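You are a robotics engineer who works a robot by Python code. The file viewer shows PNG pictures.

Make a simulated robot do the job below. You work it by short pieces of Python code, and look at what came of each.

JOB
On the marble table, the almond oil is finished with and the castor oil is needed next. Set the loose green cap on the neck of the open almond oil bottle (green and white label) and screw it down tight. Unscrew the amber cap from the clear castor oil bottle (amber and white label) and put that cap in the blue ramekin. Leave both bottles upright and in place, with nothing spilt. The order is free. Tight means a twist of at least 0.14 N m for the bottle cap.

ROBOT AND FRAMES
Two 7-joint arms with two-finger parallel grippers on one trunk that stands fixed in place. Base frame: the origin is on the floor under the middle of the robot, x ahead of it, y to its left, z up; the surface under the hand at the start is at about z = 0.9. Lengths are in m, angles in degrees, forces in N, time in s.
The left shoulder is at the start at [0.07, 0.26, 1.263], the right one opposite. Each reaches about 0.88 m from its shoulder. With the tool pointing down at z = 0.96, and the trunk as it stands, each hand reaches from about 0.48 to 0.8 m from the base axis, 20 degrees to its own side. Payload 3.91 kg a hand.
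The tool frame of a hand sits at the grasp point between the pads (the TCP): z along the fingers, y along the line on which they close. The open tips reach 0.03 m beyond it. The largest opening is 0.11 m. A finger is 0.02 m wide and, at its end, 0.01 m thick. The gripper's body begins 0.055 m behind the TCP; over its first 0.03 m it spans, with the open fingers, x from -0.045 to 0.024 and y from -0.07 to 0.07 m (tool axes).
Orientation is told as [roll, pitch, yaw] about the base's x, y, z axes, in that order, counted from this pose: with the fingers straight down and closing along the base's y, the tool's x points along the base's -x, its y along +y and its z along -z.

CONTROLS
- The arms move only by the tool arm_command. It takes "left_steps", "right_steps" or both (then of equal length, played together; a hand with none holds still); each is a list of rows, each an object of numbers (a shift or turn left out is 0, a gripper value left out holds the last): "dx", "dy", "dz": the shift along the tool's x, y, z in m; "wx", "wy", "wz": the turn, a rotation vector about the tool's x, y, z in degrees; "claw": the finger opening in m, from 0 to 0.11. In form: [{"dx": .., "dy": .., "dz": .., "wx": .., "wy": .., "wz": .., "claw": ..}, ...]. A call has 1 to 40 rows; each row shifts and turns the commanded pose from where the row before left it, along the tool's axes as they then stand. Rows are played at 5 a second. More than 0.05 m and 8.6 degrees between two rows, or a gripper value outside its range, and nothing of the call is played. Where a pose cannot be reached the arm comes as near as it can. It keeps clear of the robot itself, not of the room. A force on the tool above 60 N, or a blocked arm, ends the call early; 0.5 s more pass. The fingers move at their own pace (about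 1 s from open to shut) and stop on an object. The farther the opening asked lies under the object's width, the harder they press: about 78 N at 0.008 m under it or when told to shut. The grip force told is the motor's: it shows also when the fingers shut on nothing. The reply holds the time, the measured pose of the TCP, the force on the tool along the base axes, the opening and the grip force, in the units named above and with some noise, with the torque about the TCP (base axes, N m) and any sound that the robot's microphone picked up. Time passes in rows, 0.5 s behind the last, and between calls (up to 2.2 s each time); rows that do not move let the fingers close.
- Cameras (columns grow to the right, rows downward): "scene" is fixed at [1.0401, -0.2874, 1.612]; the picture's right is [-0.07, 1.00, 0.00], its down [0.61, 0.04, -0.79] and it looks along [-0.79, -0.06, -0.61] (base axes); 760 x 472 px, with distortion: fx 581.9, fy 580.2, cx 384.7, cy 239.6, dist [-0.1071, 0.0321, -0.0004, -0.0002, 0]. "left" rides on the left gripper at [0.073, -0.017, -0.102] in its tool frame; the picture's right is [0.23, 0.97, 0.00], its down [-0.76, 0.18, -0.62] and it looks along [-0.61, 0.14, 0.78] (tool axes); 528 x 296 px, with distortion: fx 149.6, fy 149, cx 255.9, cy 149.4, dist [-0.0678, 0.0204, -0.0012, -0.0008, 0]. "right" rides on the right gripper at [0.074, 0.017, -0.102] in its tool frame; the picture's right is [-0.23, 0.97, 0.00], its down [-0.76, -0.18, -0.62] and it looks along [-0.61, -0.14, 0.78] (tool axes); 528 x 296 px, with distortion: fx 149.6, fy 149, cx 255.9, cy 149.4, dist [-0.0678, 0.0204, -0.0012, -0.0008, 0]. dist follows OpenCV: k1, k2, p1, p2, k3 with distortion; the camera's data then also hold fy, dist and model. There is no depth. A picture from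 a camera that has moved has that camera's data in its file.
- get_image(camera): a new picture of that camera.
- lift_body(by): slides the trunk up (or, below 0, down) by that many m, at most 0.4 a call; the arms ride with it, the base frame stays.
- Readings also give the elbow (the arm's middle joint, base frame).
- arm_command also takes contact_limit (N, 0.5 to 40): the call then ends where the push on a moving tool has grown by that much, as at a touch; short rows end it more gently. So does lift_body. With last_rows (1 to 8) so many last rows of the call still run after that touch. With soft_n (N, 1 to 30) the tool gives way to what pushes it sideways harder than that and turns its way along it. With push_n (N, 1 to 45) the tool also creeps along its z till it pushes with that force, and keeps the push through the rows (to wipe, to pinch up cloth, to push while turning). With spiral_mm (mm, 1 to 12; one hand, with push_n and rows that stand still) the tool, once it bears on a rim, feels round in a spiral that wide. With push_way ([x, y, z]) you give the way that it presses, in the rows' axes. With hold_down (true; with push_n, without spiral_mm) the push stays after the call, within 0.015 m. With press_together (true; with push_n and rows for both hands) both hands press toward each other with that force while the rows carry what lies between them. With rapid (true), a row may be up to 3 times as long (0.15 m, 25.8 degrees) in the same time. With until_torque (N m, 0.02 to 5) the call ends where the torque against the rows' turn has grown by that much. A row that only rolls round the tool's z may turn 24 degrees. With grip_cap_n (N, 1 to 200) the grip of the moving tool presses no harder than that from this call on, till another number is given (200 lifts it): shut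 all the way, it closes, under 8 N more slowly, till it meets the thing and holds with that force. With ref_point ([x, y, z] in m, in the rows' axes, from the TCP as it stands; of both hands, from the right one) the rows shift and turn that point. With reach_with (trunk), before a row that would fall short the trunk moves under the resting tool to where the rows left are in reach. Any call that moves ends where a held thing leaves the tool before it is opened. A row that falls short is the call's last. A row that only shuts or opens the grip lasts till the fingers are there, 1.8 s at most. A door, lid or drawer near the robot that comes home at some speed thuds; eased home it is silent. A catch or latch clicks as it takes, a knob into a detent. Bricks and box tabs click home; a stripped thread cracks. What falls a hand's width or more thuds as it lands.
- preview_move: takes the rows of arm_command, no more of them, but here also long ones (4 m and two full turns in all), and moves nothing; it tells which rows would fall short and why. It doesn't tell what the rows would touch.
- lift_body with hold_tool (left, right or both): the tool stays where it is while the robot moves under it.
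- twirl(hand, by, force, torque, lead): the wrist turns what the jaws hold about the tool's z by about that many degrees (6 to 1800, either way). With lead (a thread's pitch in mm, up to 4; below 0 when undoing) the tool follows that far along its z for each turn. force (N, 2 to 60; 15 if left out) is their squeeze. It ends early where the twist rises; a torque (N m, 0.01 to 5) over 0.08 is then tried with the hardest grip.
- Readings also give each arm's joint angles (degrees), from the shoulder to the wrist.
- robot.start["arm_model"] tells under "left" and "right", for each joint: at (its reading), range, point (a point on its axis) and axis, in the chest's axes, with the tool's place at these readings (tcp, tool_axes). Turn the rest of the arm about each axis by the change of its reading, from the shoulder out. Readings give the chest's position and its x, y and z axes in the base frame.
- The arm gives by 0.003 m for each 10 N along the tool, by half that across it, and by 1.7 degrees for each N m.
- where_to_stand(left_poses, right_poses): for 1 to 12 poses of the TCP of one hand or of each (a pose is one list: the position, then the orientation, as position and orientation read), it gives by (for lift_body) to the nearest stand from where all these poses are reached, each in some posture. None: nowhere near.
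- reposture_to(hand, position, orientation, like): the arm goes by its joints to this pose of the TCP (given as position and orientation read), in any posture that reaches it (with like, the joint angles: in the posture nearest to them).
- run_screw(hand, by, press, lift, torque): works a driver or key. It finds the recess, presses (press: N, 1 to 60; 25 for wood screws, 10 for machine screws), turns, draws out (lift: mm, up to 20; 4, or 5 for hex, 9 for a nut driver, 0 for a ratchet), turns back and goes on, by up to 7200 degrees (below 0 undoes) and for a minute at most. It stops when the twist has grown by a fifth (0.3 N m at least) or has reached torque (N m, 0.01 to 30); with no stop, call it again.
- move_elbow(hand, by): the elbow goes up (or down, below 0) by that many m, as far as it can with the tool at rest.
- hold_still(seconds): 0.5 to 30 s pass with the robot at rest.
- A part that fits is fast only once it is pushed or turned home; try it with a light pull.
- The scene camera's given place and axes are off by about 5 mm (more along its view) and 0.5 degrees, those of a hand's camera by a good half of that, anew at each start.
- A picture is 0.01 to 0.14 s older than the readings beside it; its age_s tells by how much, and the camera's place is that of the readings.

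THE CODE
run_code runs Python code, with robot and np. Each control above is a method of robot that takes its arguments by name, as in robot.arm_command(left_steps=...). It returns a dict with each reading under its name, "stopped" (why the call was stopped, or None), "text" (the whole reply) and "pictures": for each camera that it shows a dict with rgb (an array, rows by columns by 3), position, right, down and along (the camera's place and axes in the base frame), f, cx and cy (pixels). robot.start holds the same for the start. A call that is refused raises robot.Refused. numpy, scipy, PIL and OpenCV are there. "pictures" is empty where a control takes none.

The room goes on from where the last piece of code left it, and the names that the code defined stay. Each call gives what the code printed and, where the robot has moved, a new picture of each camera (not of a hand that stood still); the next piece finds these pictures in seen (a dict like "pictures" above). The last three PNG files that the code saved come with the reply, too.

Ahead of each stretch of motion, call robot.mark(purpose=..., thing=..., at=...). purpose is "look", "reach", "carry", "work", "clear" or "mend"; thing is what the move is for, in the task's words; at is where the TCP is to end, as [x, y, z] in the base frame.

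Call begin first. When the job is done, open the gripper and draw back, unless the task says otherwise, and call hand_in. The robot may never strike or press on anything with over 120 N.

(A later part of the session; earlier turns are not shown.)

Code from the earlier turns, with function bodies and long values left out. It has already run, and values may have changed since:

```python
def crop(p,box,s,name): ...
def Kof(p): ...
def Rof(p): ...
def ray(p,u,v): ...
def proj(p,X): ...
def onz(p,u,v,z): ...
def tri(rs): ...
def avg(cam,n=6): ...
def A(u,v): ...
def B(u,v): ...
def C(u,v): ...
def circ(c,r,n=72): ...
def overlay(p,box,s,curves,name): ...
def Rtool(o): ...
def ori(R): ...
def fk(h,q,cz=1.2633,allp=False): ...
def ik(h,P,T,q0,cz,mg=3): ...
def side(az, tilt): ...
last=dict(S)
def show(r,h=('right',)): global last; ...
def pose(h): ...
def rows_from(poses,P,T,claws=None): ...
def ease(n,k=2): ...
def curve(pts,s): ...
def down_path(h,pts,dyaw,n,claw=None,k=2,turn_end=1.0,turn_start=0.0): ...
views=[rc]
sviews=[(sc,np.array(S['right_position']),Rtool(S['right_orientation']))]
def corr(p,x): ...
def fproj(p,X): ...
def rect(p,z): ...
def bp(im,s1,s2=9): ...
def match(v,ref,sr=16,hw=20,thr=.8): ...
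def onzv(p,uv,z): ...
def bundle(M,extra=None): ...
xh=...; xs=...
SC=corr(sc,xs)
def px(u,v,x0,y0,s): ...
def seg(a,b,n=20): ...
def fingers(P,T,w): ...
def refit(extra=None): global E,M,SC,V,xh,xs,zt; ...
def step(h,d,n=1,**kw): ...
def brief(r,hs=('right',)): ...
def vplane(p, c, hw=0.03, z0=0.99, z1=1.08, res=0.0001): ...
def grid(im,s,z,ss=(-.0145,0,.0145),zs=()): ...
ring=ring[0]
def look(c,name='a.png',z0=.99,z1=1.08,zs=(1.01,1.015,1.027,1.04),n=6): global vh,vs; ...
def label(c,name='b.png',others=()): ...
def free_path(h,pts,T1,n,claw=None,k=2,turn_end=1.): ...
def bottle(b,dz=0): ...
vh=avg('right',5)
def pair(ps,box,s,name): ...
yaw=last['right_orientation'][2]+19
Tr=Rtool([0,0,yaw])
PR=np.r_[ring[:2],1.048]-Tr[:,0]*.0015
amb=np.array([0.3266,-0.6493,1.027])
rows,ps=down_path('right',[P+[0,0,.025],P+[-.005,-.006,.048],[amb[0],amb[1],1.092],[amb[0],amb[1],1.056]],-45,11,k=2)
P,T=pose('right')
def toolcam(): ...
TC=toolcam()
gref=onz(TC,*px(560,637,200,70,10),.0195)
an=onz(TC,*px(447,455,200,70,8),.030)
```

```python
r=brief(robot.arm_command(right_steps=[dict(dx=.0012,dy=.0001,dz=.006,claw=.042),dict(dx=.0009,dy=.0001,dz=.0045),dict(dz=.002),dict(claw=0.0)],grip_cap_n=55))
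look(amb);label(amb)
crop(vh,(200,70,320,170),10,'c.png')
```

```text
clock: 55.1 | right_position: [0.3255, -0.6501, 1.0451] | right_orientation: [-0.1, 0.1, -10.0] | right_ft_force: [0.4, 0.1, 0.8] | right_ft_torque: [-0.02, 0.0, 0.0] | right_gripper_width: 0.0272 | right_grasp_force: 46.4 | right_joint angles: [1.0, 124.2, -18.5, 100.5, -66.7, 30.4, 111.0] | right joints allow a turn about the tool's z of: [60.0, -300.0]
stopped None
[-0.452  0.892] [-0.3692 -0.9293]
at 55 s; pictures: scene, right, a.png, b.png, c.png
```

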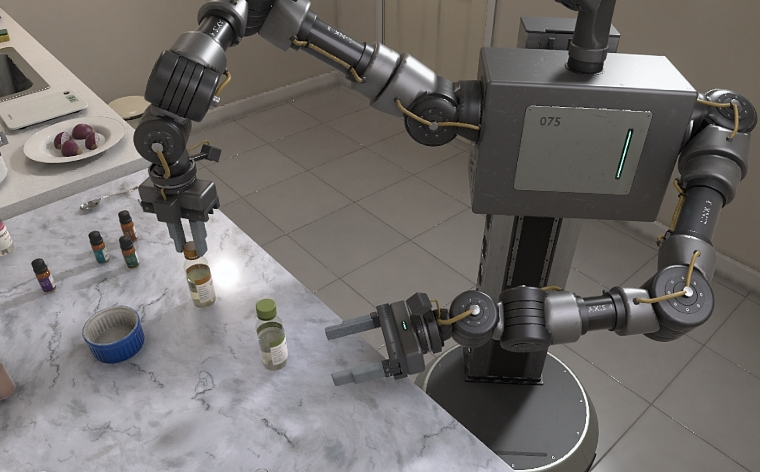

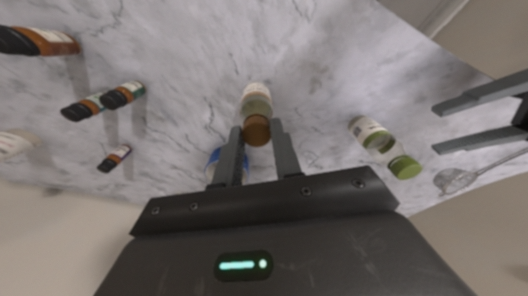

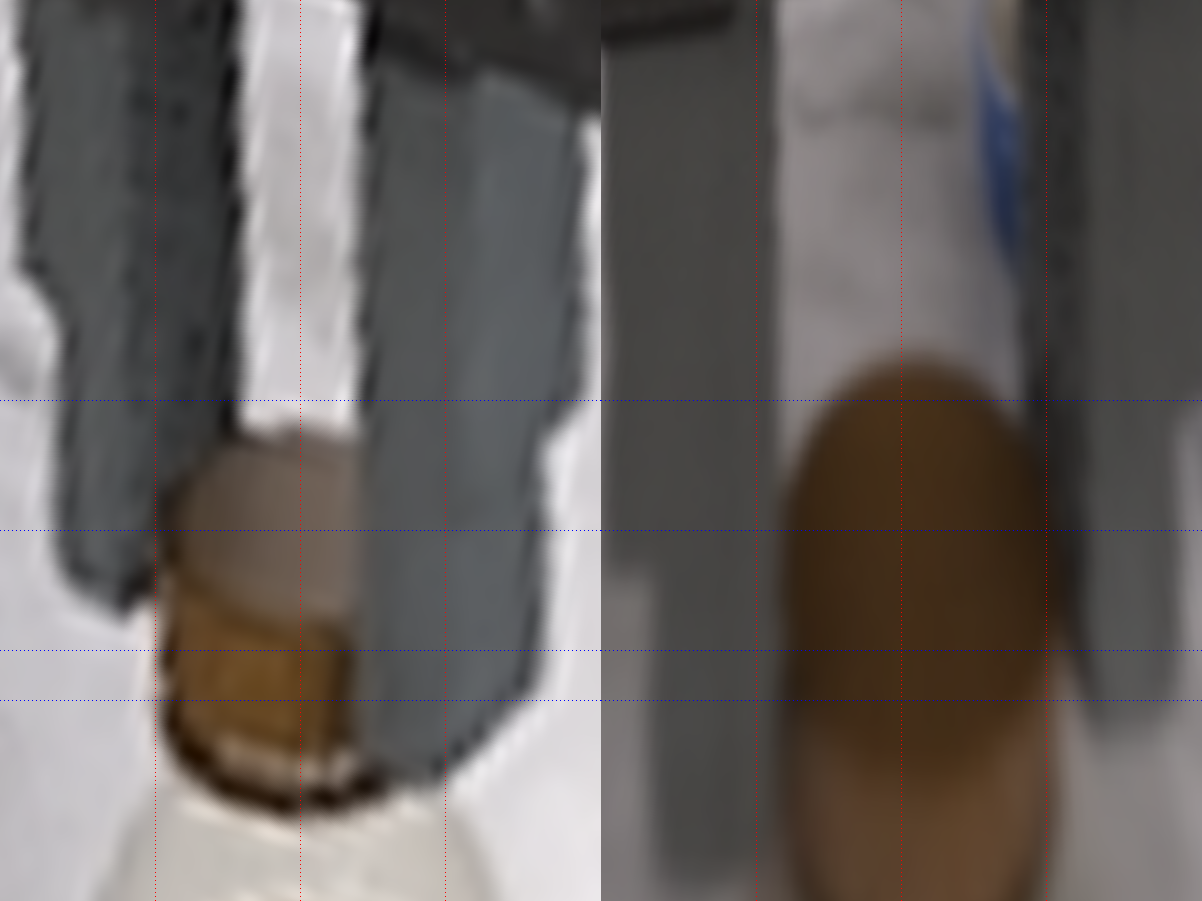

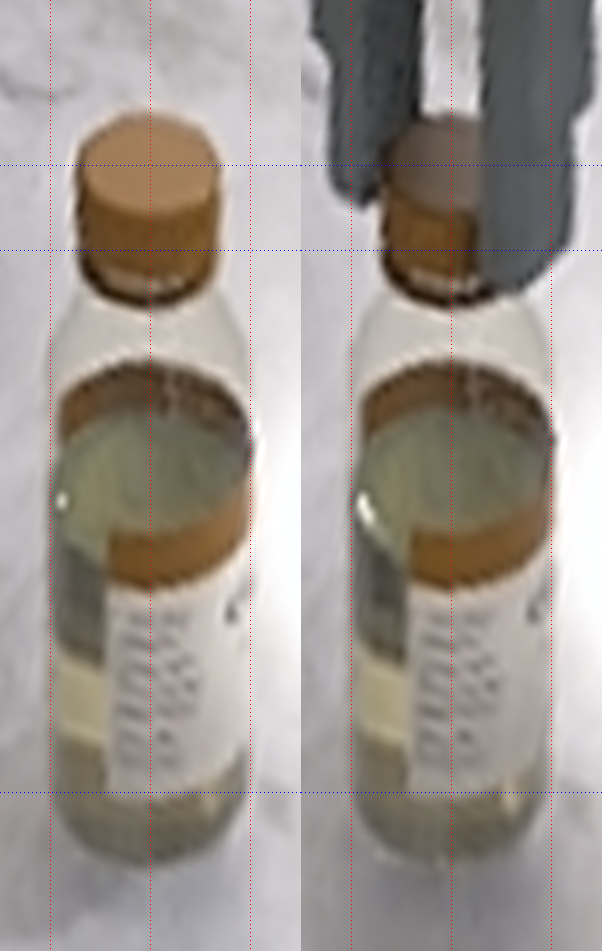

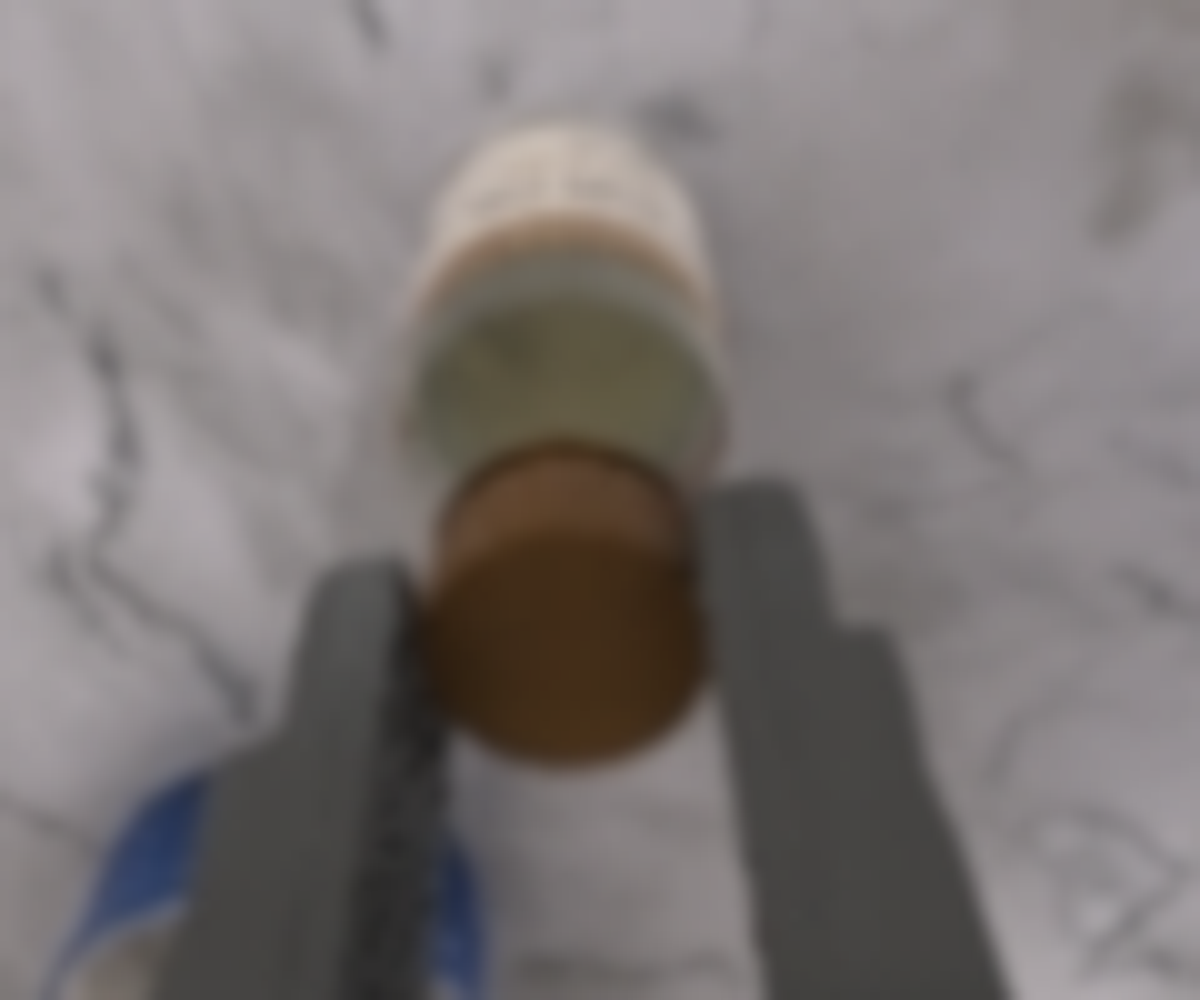

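```python
P=pose('right')[0];cas_home=np.array([0.3255,-0.6501]);Pl,Tl=pose('left')
HT=np.array([.474,-.3845])
rows,ps=down_path('right',[P+[0,0,.03],[.355,-.52,1.12],[.405,-.425,1.145],[HT[0],HT[1]-.003,1.14],[*HT,1.10],[*HT,1.052]],0,18,k=4)
fing=np.vstack([seg([x,y,.03],[x,y,-.055],30) for x in(-.01,.01) for y in(-.057,-.04,.04,.057)]+[seg([.024,-.07,-.045],[.024,.07,-.045],30)])@Tl.T+Pl
ok=True
for p in ps:
    zb=p[2]-(1.045-.9016)
    dr=np.maximum(np.linalg.norm(fing[:,:2]-p[:2],axis=1)-.0205,0);dz=np.maximum(zb-fing[:,2],0)
    c1=np.hypot(dr,dz).min();c2=np.linalg.norm(p[:2]-ring[:2])-.041
    ok&=c1>.012 and c2>.02
    print(p,round(c1,3),round(c2,3))
pv=robot.preview_move(right_steps=rows)['text'];print(pv,ok)
if ok and 'every row' in pv:
    robot.mark(purpose='carry',thing='castor oil bottle to the holding left hand',at=[.474,-.3845,1.045])
    r=brief(robot.arm_command(right_steps=rows),('left','right'))
    vl=avg('left',5);b=pose('right')[0];Pl,Tl=pose('left')
    overlay(vl,(170,20,350,200),6,fingers(Pl,Tl,.08)+bottle(b,b[2]-1.045),'a.png')
    print((np.r_[b[:2],.955]-Pl)@Tl)
```

```text
max step 0.030290218441191483 0.01010152544225141
[ 0.3257 -0.6494  1.0511] 0.231 0.159
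[ 0.3268 -0.6445  1.062 ] 0.226 0.155
[ 0.3296 -0.6319  1.0747] 0.213 0.144
[ 0.3343 -0.6115  1.0868] 0.193 0.126
[ 0.3405 -0.584   1.0979] 0.165 0.103
[ 0.3476 -0.5561  1.1073] 0.137 0.081
[ 0.3561 -0.5285  1.1162] 0.11 0.062
[ 0.3665 -0.5012  1.1245] 0.083 0.046
[ 0.3789 -0.4746  1.1319] 0.058 0.036
[ 0.3941 -0.4491  1.1381] 0.039 0.034
[ 0.4132 -0.4261  1.1421] 0.033 0.039
[ 0.4371 -0.4076  1.1427] 0.031 0.048
[ 0.4629 -0.3932  1.137 ] 0.028 0.061
[ 0.474  -0.3855  1.1126] 0.02 0.07
[ 0.474  -0.3848  1.0884] 0.019 0.071
[ 0.474  -0.3846  1.0702] 0.019 0.071
[ 0.474  -0.3845  1.0581] 0.019 0.071
[ 0.474  -0.3845  1.052 ] 0.019 0.071
every row is in reach True
clock: 57.2 | left_position: [0.4709, -0.3728, 0.9587] | left_orientation: [-1.1, 80.1, 103.5] | left_ft_force: [0.5, -0.1, -0.1] | left_ft_torque: [0.02, 0.0, -0.01] | left_gripper_width: 0.0806 | left_grasp_force: 0.1 | left_joint angles: [63.4, -17.5, -87.8, 70.6, -4.4, -15.6, -116.0] | right_position: [0.3482, -0.5521, 1.1092] | right_orientation: [-0.3, 0.4, -10.3] | right_ft_force: [0.5, -0.2, 0.4] | right_ft_torque: [-0.02, 0.01, 0.0] | right_gripper_width: 0.0001 | right_grasp_force: 38.8 | right_joint angles: [-0.3, 131.5, -3.2, 112.0, -69.2, 36.5, 128.0] | right joints allow a turn about the tool's z of: [40.0, -300.0] | stopped in row 7 (right hand): the held thing left the tool; the commanded pose is now the measured one
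stopped stopped in row 7 (right hand): the held thing left the tool; the commanded pose is now the measured one
[0.0214 0.1639 0.141 ]
at 57 s; pictures: scene, right, a.png
```

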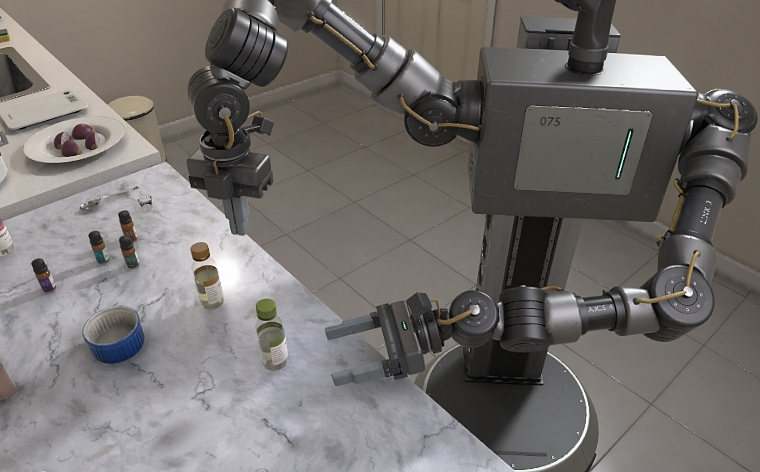

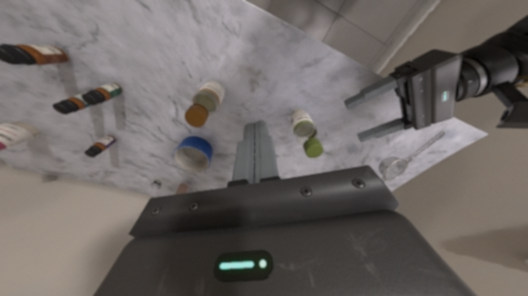

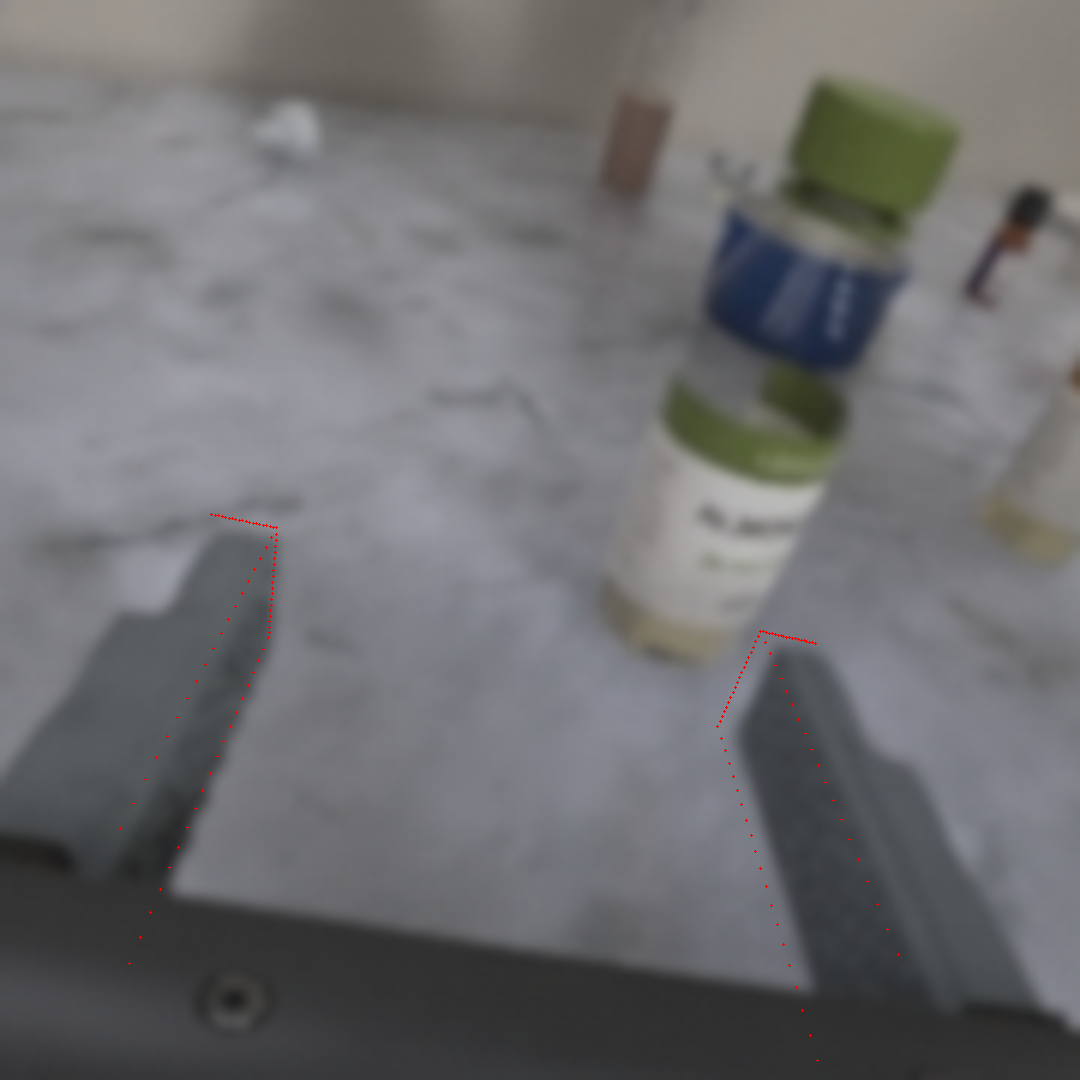

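```python
print(r['text'])
vs=avg('scene',6);vh=avg('right',6)
crop(vs,(165,230,245,320),12,'a.png');crop(vh,(160,70,250,140),12,'b.png');crop(vl,(310,30,410,130),10,'c.png')
```

```text
clock: 57.2
left_position: [0.4709, -0.3728, 0.9587]
left_orientation: [-1.1, 80.1, 103.5]
left_ft_force: [0.5, -0.1, -0.1]
left_ft_torque: [0.02, 0.0, -0.01]
left_gripper_width: 0.0806
left_grasp_force: 0.1
left_joint angles: [63.4, -17.5, -87.8, 70.6, -4.4, -15.6, -116.0]
left_elbow: [0.3845, 0.1157, 1.0046]
right_position: [0.3482, -0.5521, 1.1092]
right_orientation: [-0.3, 0.4, -10.3]
right_ft_force: [0.5, -0.2, 0.4]
right_ft_torque: [-0.02, 0.01, 0.0]
right_gripper_width: 0.0001
right_grasp_force: 38.8
right_joint angles: [-0.3, 131.5, -3.2, 112.0, -69.2, 36.5, 128.0]
right_elbow: [0.1006, -0.5459, 1.4118]
right joints allow a turn about the tool's z of: [40.0, -300.0]
trunk travel left (down, up): [-0.672, 0.268]
chest position: [0.0011, -0.0005, 1.1612]
chest axes: [[1.0, 0.0, -0.0002], [0.0, 1.0, 0.0], [0.0002, 0.0, 1.0]]
stopped in row 7 (right hand): the held thing left the tool; the commanded pose is now the measured one
at 57 s; pictures: a.png, b.png, c.png
```

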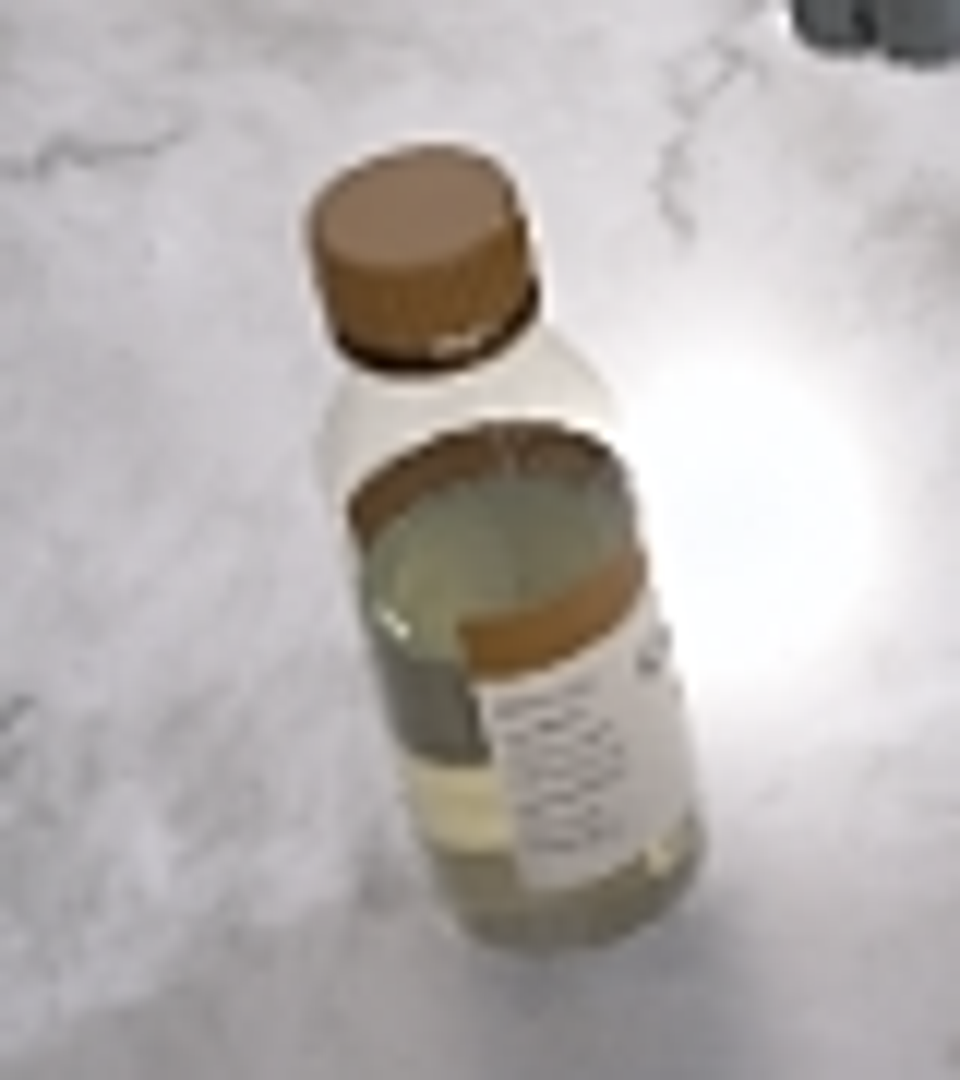

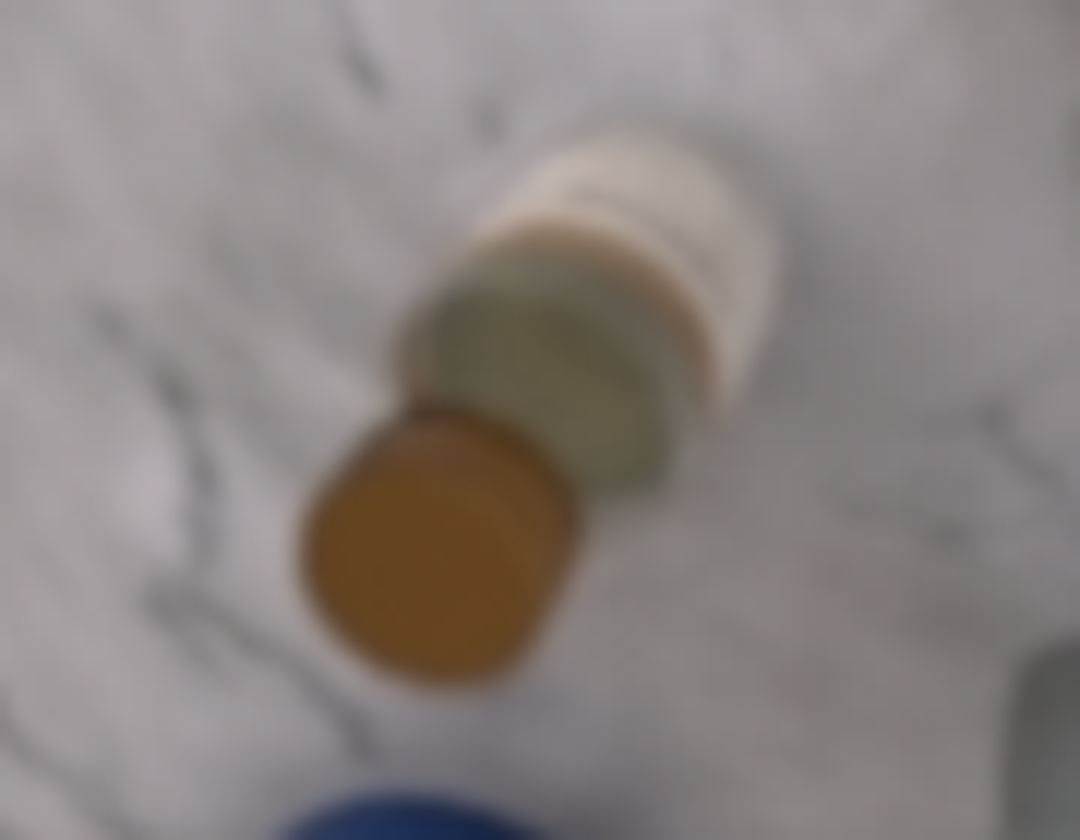

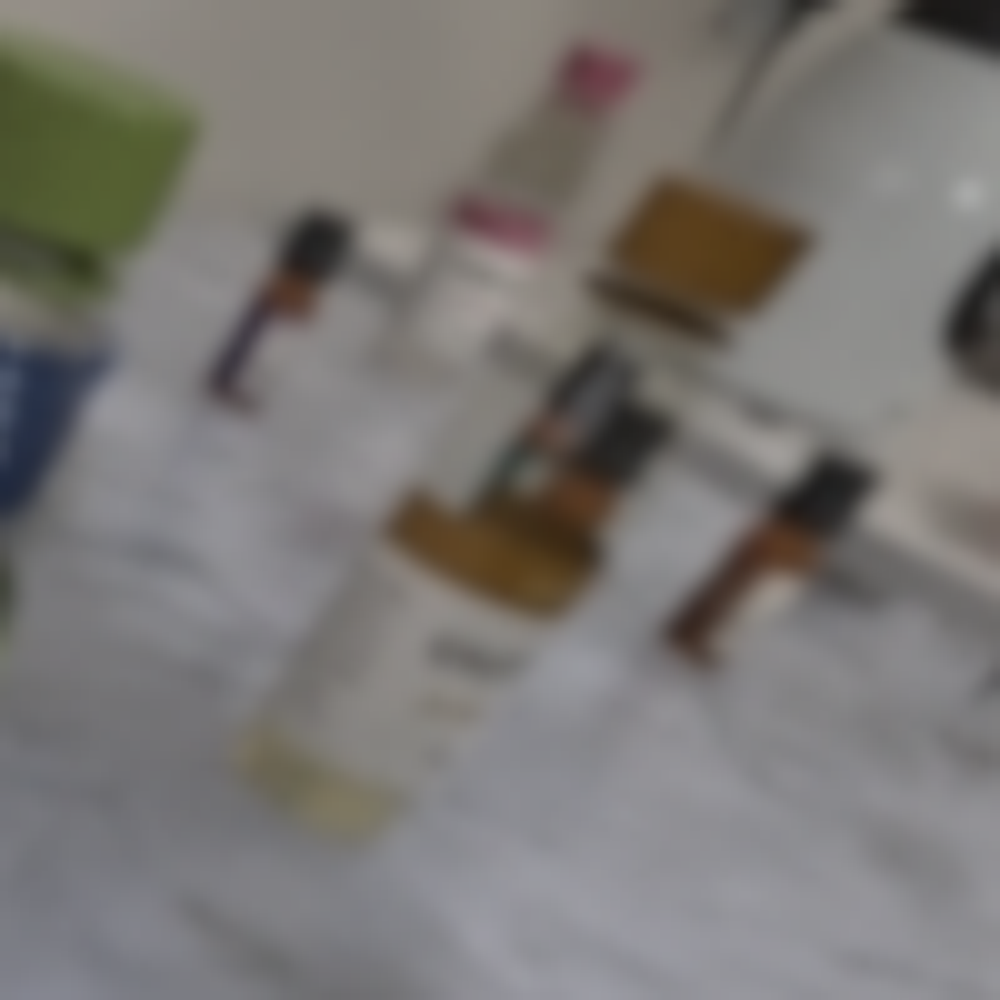

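```python
a2=tri([ray(corr(vs,xs),*px(414,205,165,230,12)),ray(corr(vh,xh),*px(417,580,160,70,12))]);print(a2)
d=onz(SC,*px(414,205,165,230,12),1.027)-onz(SC,*px(314,190,165,230,12),1.027);print(d,cas_home+d[:2])
c2=np.r_[cas_home+d[:2],1.027]
robot.mark(purpose='mend',thing='amber cap of the castor oil bottle (grip again after the slip)',at=[float(c2[0]),float(c2[1]),1.042])
P=pose('right')[0]
rows,ps=down_path('right',[[c2[0],c2[1],1.10],[c2[0],c2[1],1.058]],0,8,claw=.05,k=2)
print(ps)
r=brief(robot.arm_command(right_steps=rows))
look(c2)
P,T=pose('right')
crop(vh,(200,70,320,170),8,'b.png')
```

```text
(array([ 0.3277, -0.6352,  1.0272]), [0.0005, 0.0005])
[0.0021 0.0149 0.    ] [ 0.3276 -0.6352]
max step 0.01816327740251074 0.0833333316410144
[[ 0.3468 -0.5579  1.1085]
 [ 0.3439 -0.5696  1.1067]
 [ 0.3396 -0.5868  1.103 ]
 [ 0.3355 -0.6036  1.0973]
 [ 0.3316 -0.619   1.0887]
 [ 0.3287 -0.6309  1.0754]
 [ 0.3277 -0.6347  1.064 ]
 [ 0.3276 -0.6352  1.058 ]]
clock: 59.2 | right_position: [0.328, -0.6382, 1.0576] | right_orientation: [0.1, -0.2, -10.1] | right_ft_force: [-0.7, 0.7, 0.4] | right_ft_torque: [0.05, -0.01, 0.02] | right_gripper_width: 0.0498 | right_grasp_force: 0.0 | right_joint angles: [2.2, 124.6, -16.3, 102.1, -68.7, 30.9, 112.6] | right joints allow a turn about the tool's z of: [60.0, -300.0]
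stopped None
[-0.4383  0.8988] [-0.3489 -0.9372]
at 59 s; pictures: scene, right, a.png, b.png
```

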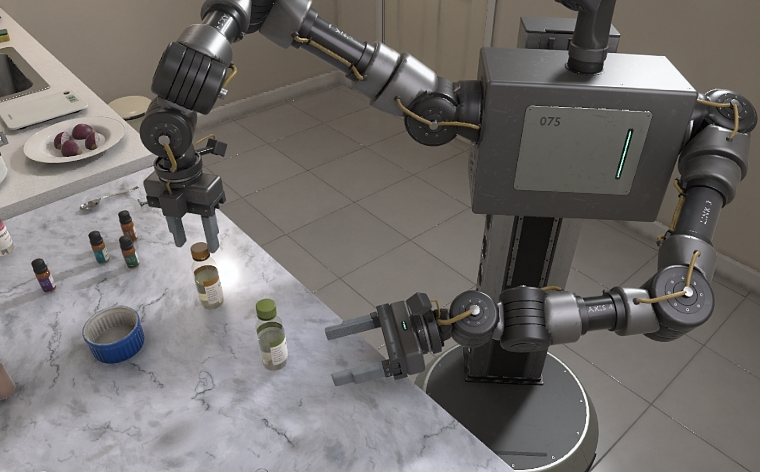

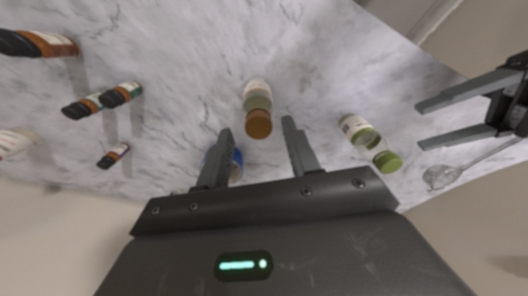

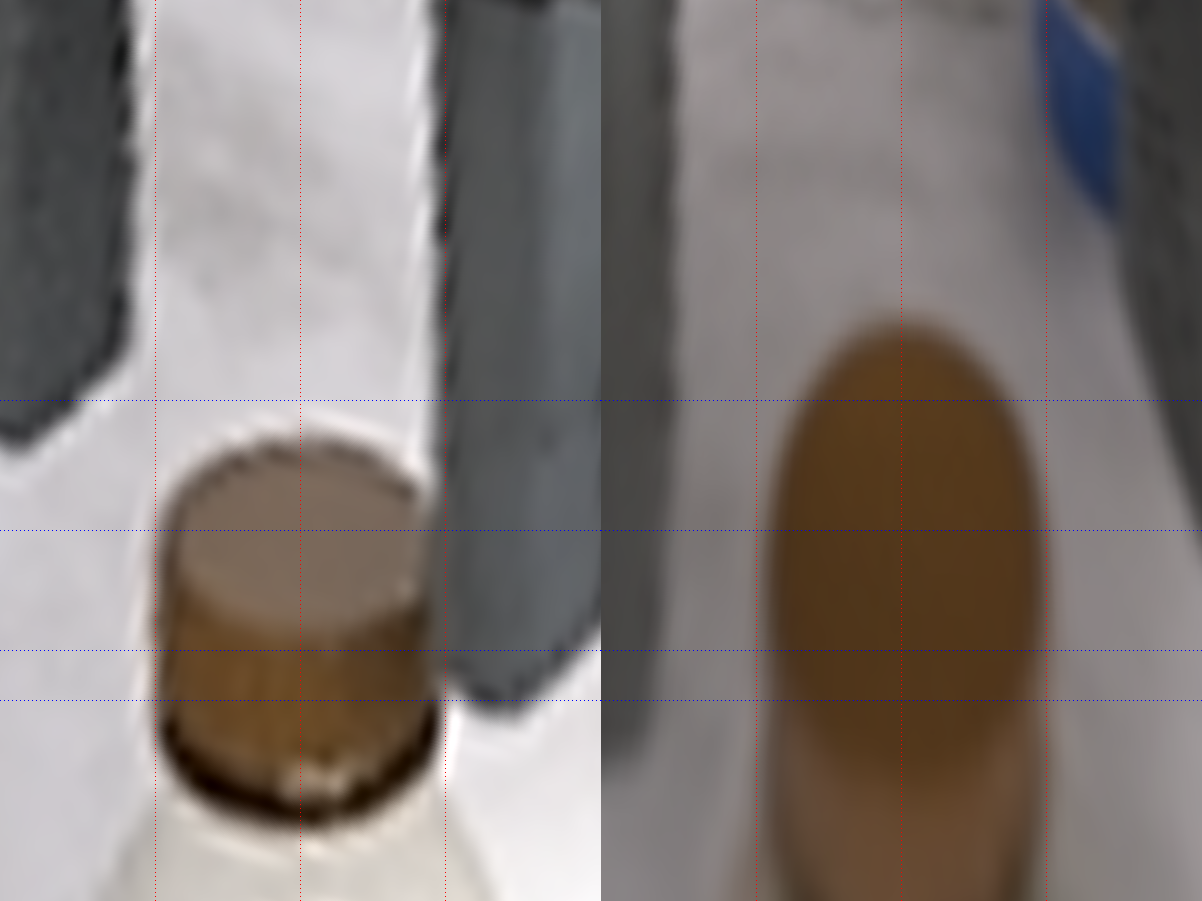

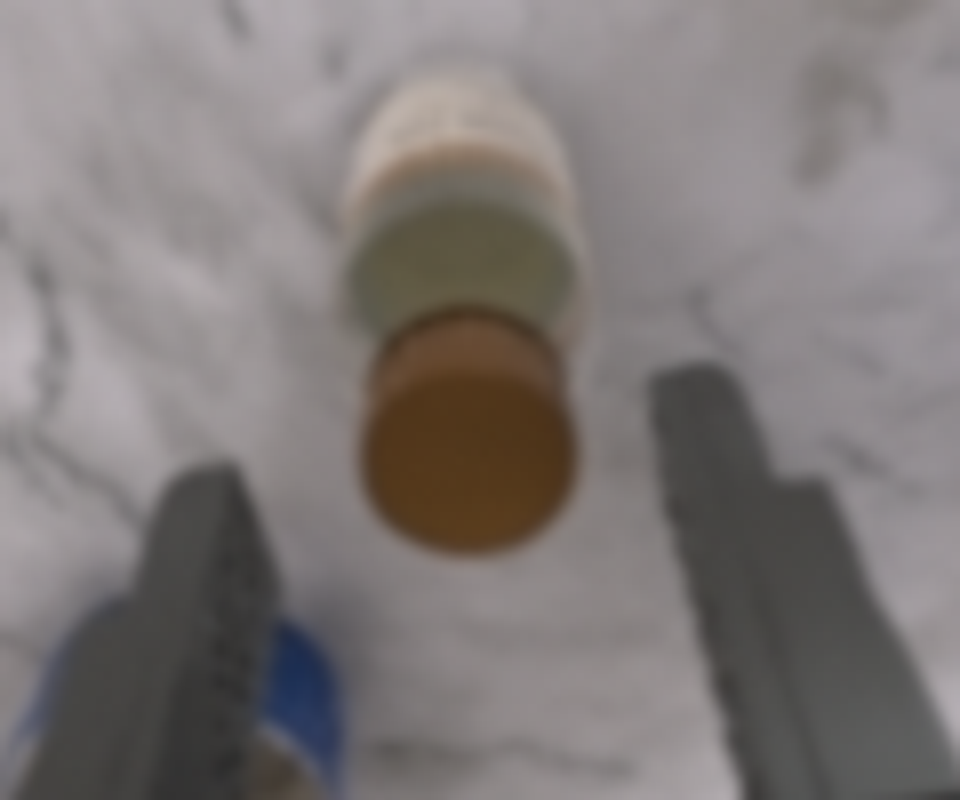

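```python
r=brief(robot.arm_command(right_steps=[dict(dx=.0003,dy=.0018,dz=.007,claw=.042),dict(dx=.0002,dy=.001,dz=.006),dict(dz=.0025),dict(claw=0.0)],grip_cap_n=75))
v0=avg('right',4);zgrip=last['right_position'][2]
robot.mark(purpose='carry',thing='castor oil bottle to the holding left hand',at=[.474,-.3845,1.042])
r=brief(robot.arm_command(right_steps=[dict(dz=-.003),dict(dz=-.003),dict(dz=-.002),dict(),dict()]))
look(c2);label(c2)
pair([v0,vh],(220,70,300,170),8,'c.png')
```

```text
clock: 61.2 | right_position: [0.3274, -0.6314, 1.0423] | right_orientation: [0.1, -0.2, -10.0] | right_ft_force: [0.3, -0.7, -0.7] | right_ft_torque: [0.04, 0.03, 0.0] | right_gripper_width: 0.0271 | right_grasp_force: 77.8 | right_joint angles: [2.2, 123.0, -16.3, 104.0, -68.1, 28.7, 114.3] | right joints allow a turn about the tool's z of: [60.0, -300.0]
stopped None
clock: 62.3 | right_position: [0.3282, -0.6323, 1.0493] | right_orientation: [0.1, -0.2, -10.1] | right_ft_force: [-0.3, 0.0, -0.2] | right_mean force: [0.33, 0.11, -0.76] | right_ft_torque: [0.03, -0.04, 0.0] | right_gripper_width: 0.0271 | right_grasp_force: 77.2 | right_joint angles: [2.0, 123.8, -15.8, 103.4, -68.5, 29.8, 114.0] | right joints allow a turn about the tool's z of: [60.0, -300.0]
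stopped None
[-0.4383  0.8988] [-0.4123 -0.911 ]
at 62 s; pictures: scene, right, a.png, b.png, c.png
```

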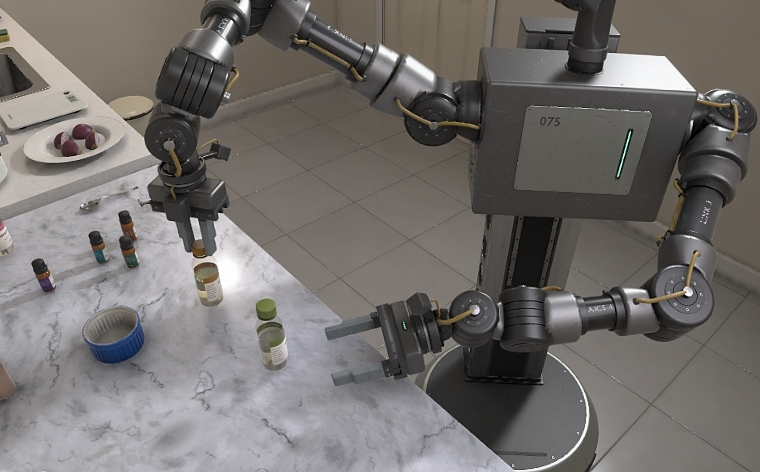

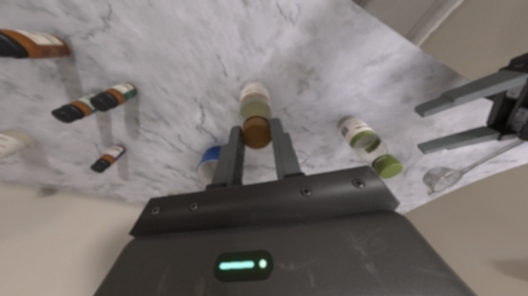

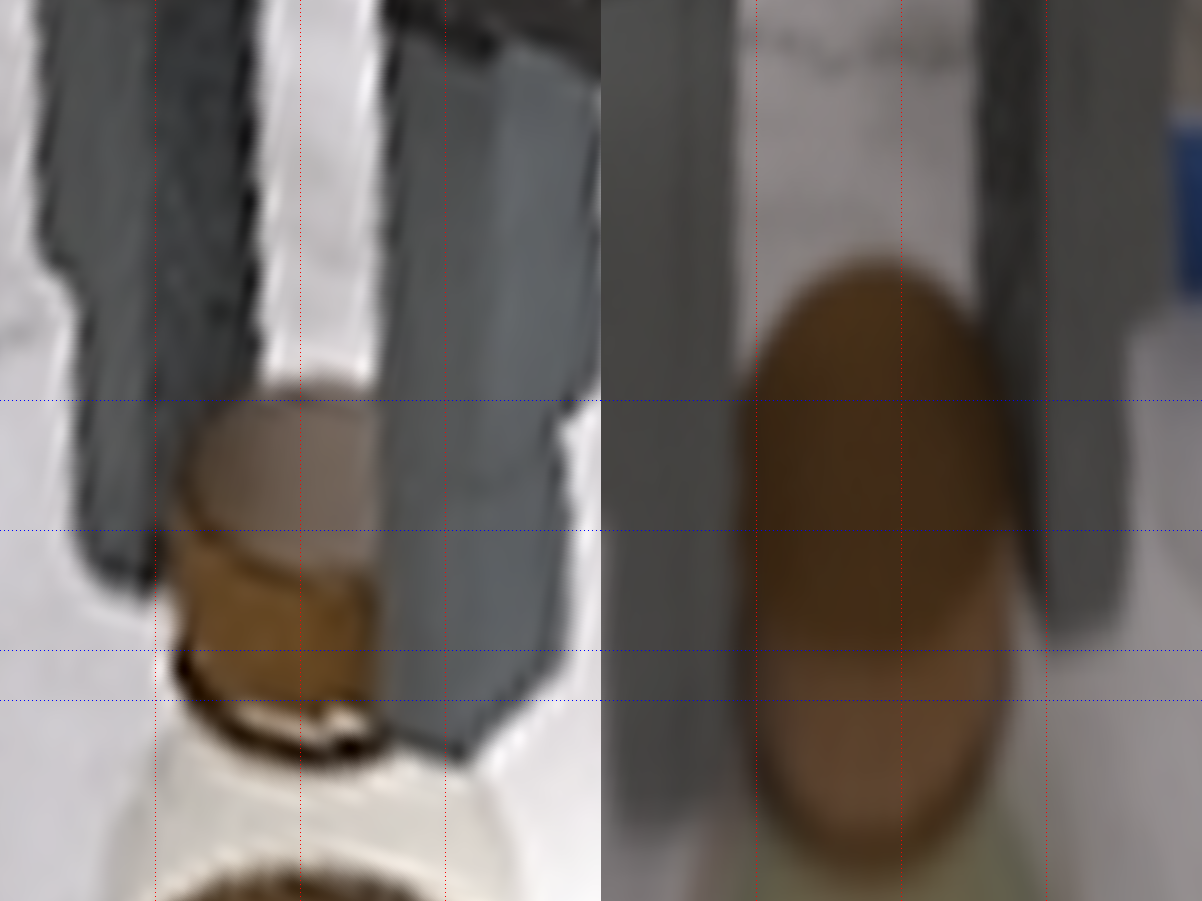

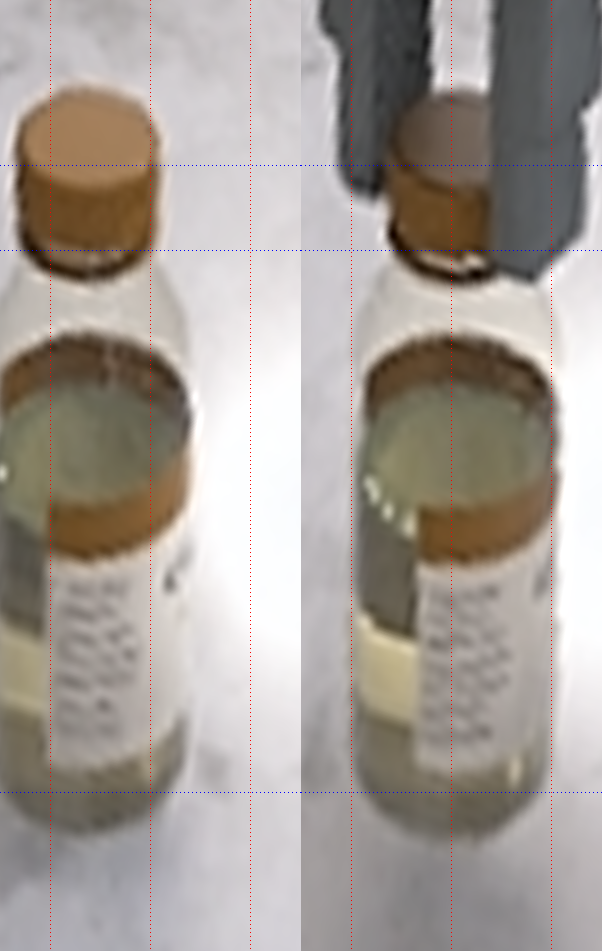

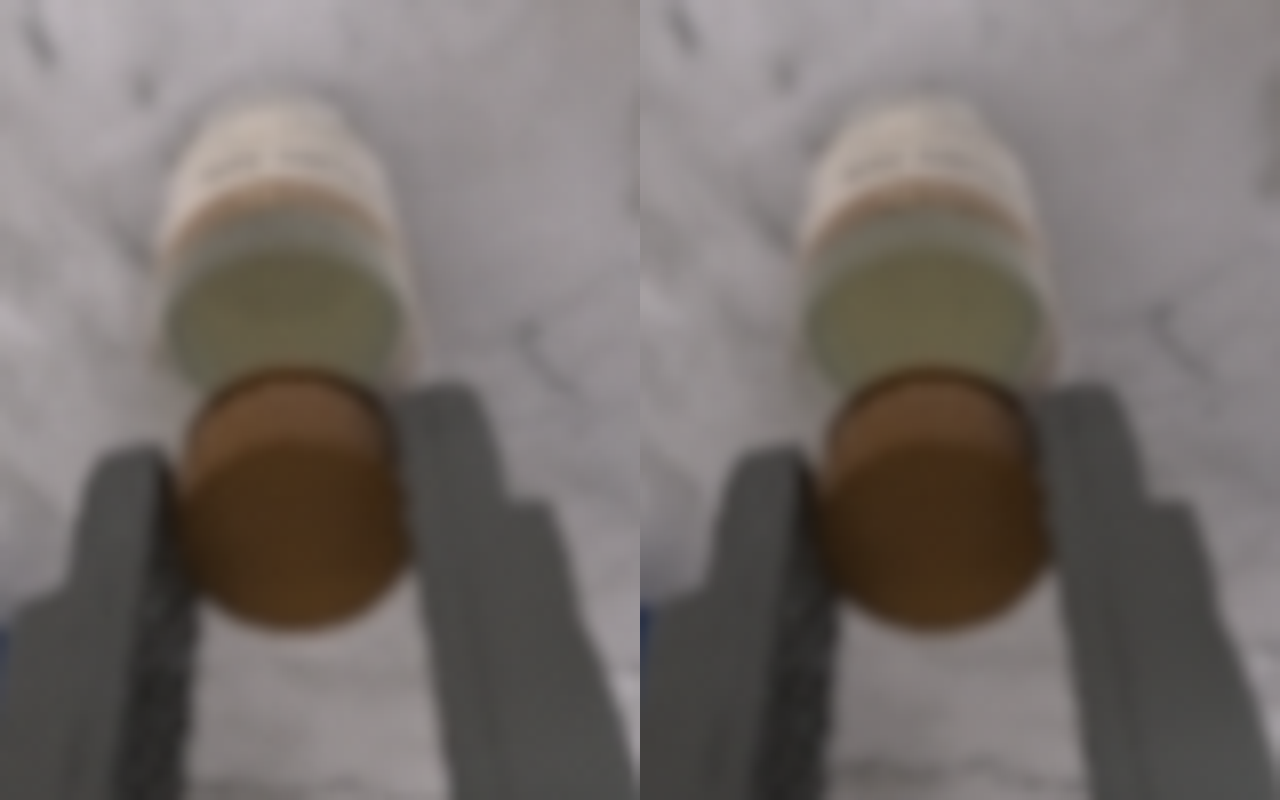

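```python
last['right_position']=[0.3279,-0.6323,1.0497]
P=pose('right')[0];Pl,Tl=pose('left')
back=np.array([-.003,.0115,0])
HT2=HT+back[:2]
z=1.053
rows,ps=down_path('right',[[.345,-.57,z],[.385,-.462,z],[.425,-.441,z],[.478,-.436,z],[*HT2,1.047]],0,26,k=4)
pp=curve([P,[.345,-.57,z],[.385,-.462,z],[.425,-.441,z],[.478,-.436,z],[*HT2,1.047]],np.linspace(0,1,200))
for nm,f in[('stay',fing),('back',fing+back)]:
    print(nm,min(np.linalg.norm(f[:,:2]-p[:2],axis=1).min() for p in pp)-.0205,min(np.linalg.norm(p[:2]-ring[:2]) for p in pp)-.041)
print(ps)
```

```text
max step 0.0147020481824889 0.010163945350139515
stay 0.004810155228082213 0.015124703967201558
back 0.014788048355147108 0.015124703967201558
[[ 0.3287 -0.6295  1.0498]
 [ 0.3303 -0.6238  1.0501]
 [ 0.3327 -0.6153  1.0505]
 [ 0.3359 -0.604   1.051 ]
 [ 0.3401 -0.59    1.0516]
 [ 0.3445 -0.5759  1.0521]
 [ 0.349  -0.5619  1.0524]
 [ 0.3536 -0.548   1.0527]
 [ 0.3585 -0.5341  1.0529]
 [ 0.3634 -0.5203  1.053 ]
 [ 0.3686 -0.5065  1.053 ]
 [ 0.3744 -0.493   1.053 ]
 [ 0.381  -0.4798  1.053 ]
 [ 0.3887 -0.4673  1.053 ]
 [ 0.3983 -0.4563  1.053 ]
 [ 0.4108 -0.4487  1.053 ]
 [ 0.4246 -0.4436  1.053 ]
 [ 0.4389 -0.4402  1.053 ]
 [ 0.4534 -0.4382  1.053 ]
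 [ 0.4653 -0.4303  1.0523]
 [ 0.4707 -0.4167  1.0511]
 [ 0.4724 -0.4022  1.0498]
 [ 0.4723 -0.3905  1.0487]
 [ 0.4718 -0.3817  1.0478]
 [ 0.4713 -0.3759  1.0473]
 [ 0.471  -0.373   1.047 ]]
at 62 s; pictures: none, as the robot has not moved
```

```python
lrows=step('left',back,8)+[dict()]*(len(rows)-8)
pv=robot.preview_move(left_steps=lrows,right_steps=rows)['text'];print(pv)
if 'every row' in pv:
    robot.mark(purpose='carry',thing='castor oil bottle to the holding left hand',at=[.471,-.373,1.042])
    r=brief(robot.arm_command(left_steps=lrows,right_steps=rows),('left','right'))
    vl=avg('left',5);b=pose('right')[0];Pl,Tl=pose('left')
    mid=Pl+Tl[:,2]*.011
    overlay(vl,(170,20,350,200),6,fingers(Pl,Tl,.08)+bottle(mid,b[2]-1.042),'a.png')
    print((np.r_[b[:2],.955]-Pl)@Tl)
    vh=avg('right',4);pair([v0,vh],(220,70,300,170),8,'c.png')
```

```text
every row is in reach
clock: 67.9 | left_position: [0.4677, -0.3616, 0.9578] | left_orientation: [-1.1, 80.1, 103.5] | left_ft_force: [0.1, -0.7, 0.8] | left_ft_torque: [0.02, 0.02, 0.01] | left_gripper_width: 0.0806 | left_grasp_force: 0.1 | left_joint angles: [63.1, -15.6, -88.0, 74.0, -4.3, -17.0, -116.0] | right_position: [0.4729, -0.3753, 1.0475] | right_orientation: [0.0, 0.1, -10.1] | right_ft_force: [-0.4, 0.3, 0.6] | right_ft_torque: [0.01, 0.02, -0.03] | right_gripper_width: 0.0271 | right_grasp_force: 78.4 | right_joint angles: [-38.2, 137.8, 38.3, 112.5, -65.2, 28.5, 159.8] | left joints allow a turn about the tool's z of: [90.0, -50.0] | right joints allow a turn about the tool's z of: [10.0, -330.0]
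stopped None
[-0.0003 -0.0016  0.0148]
at 68 s; pictures: scene, right, left, a.png, c.png
```

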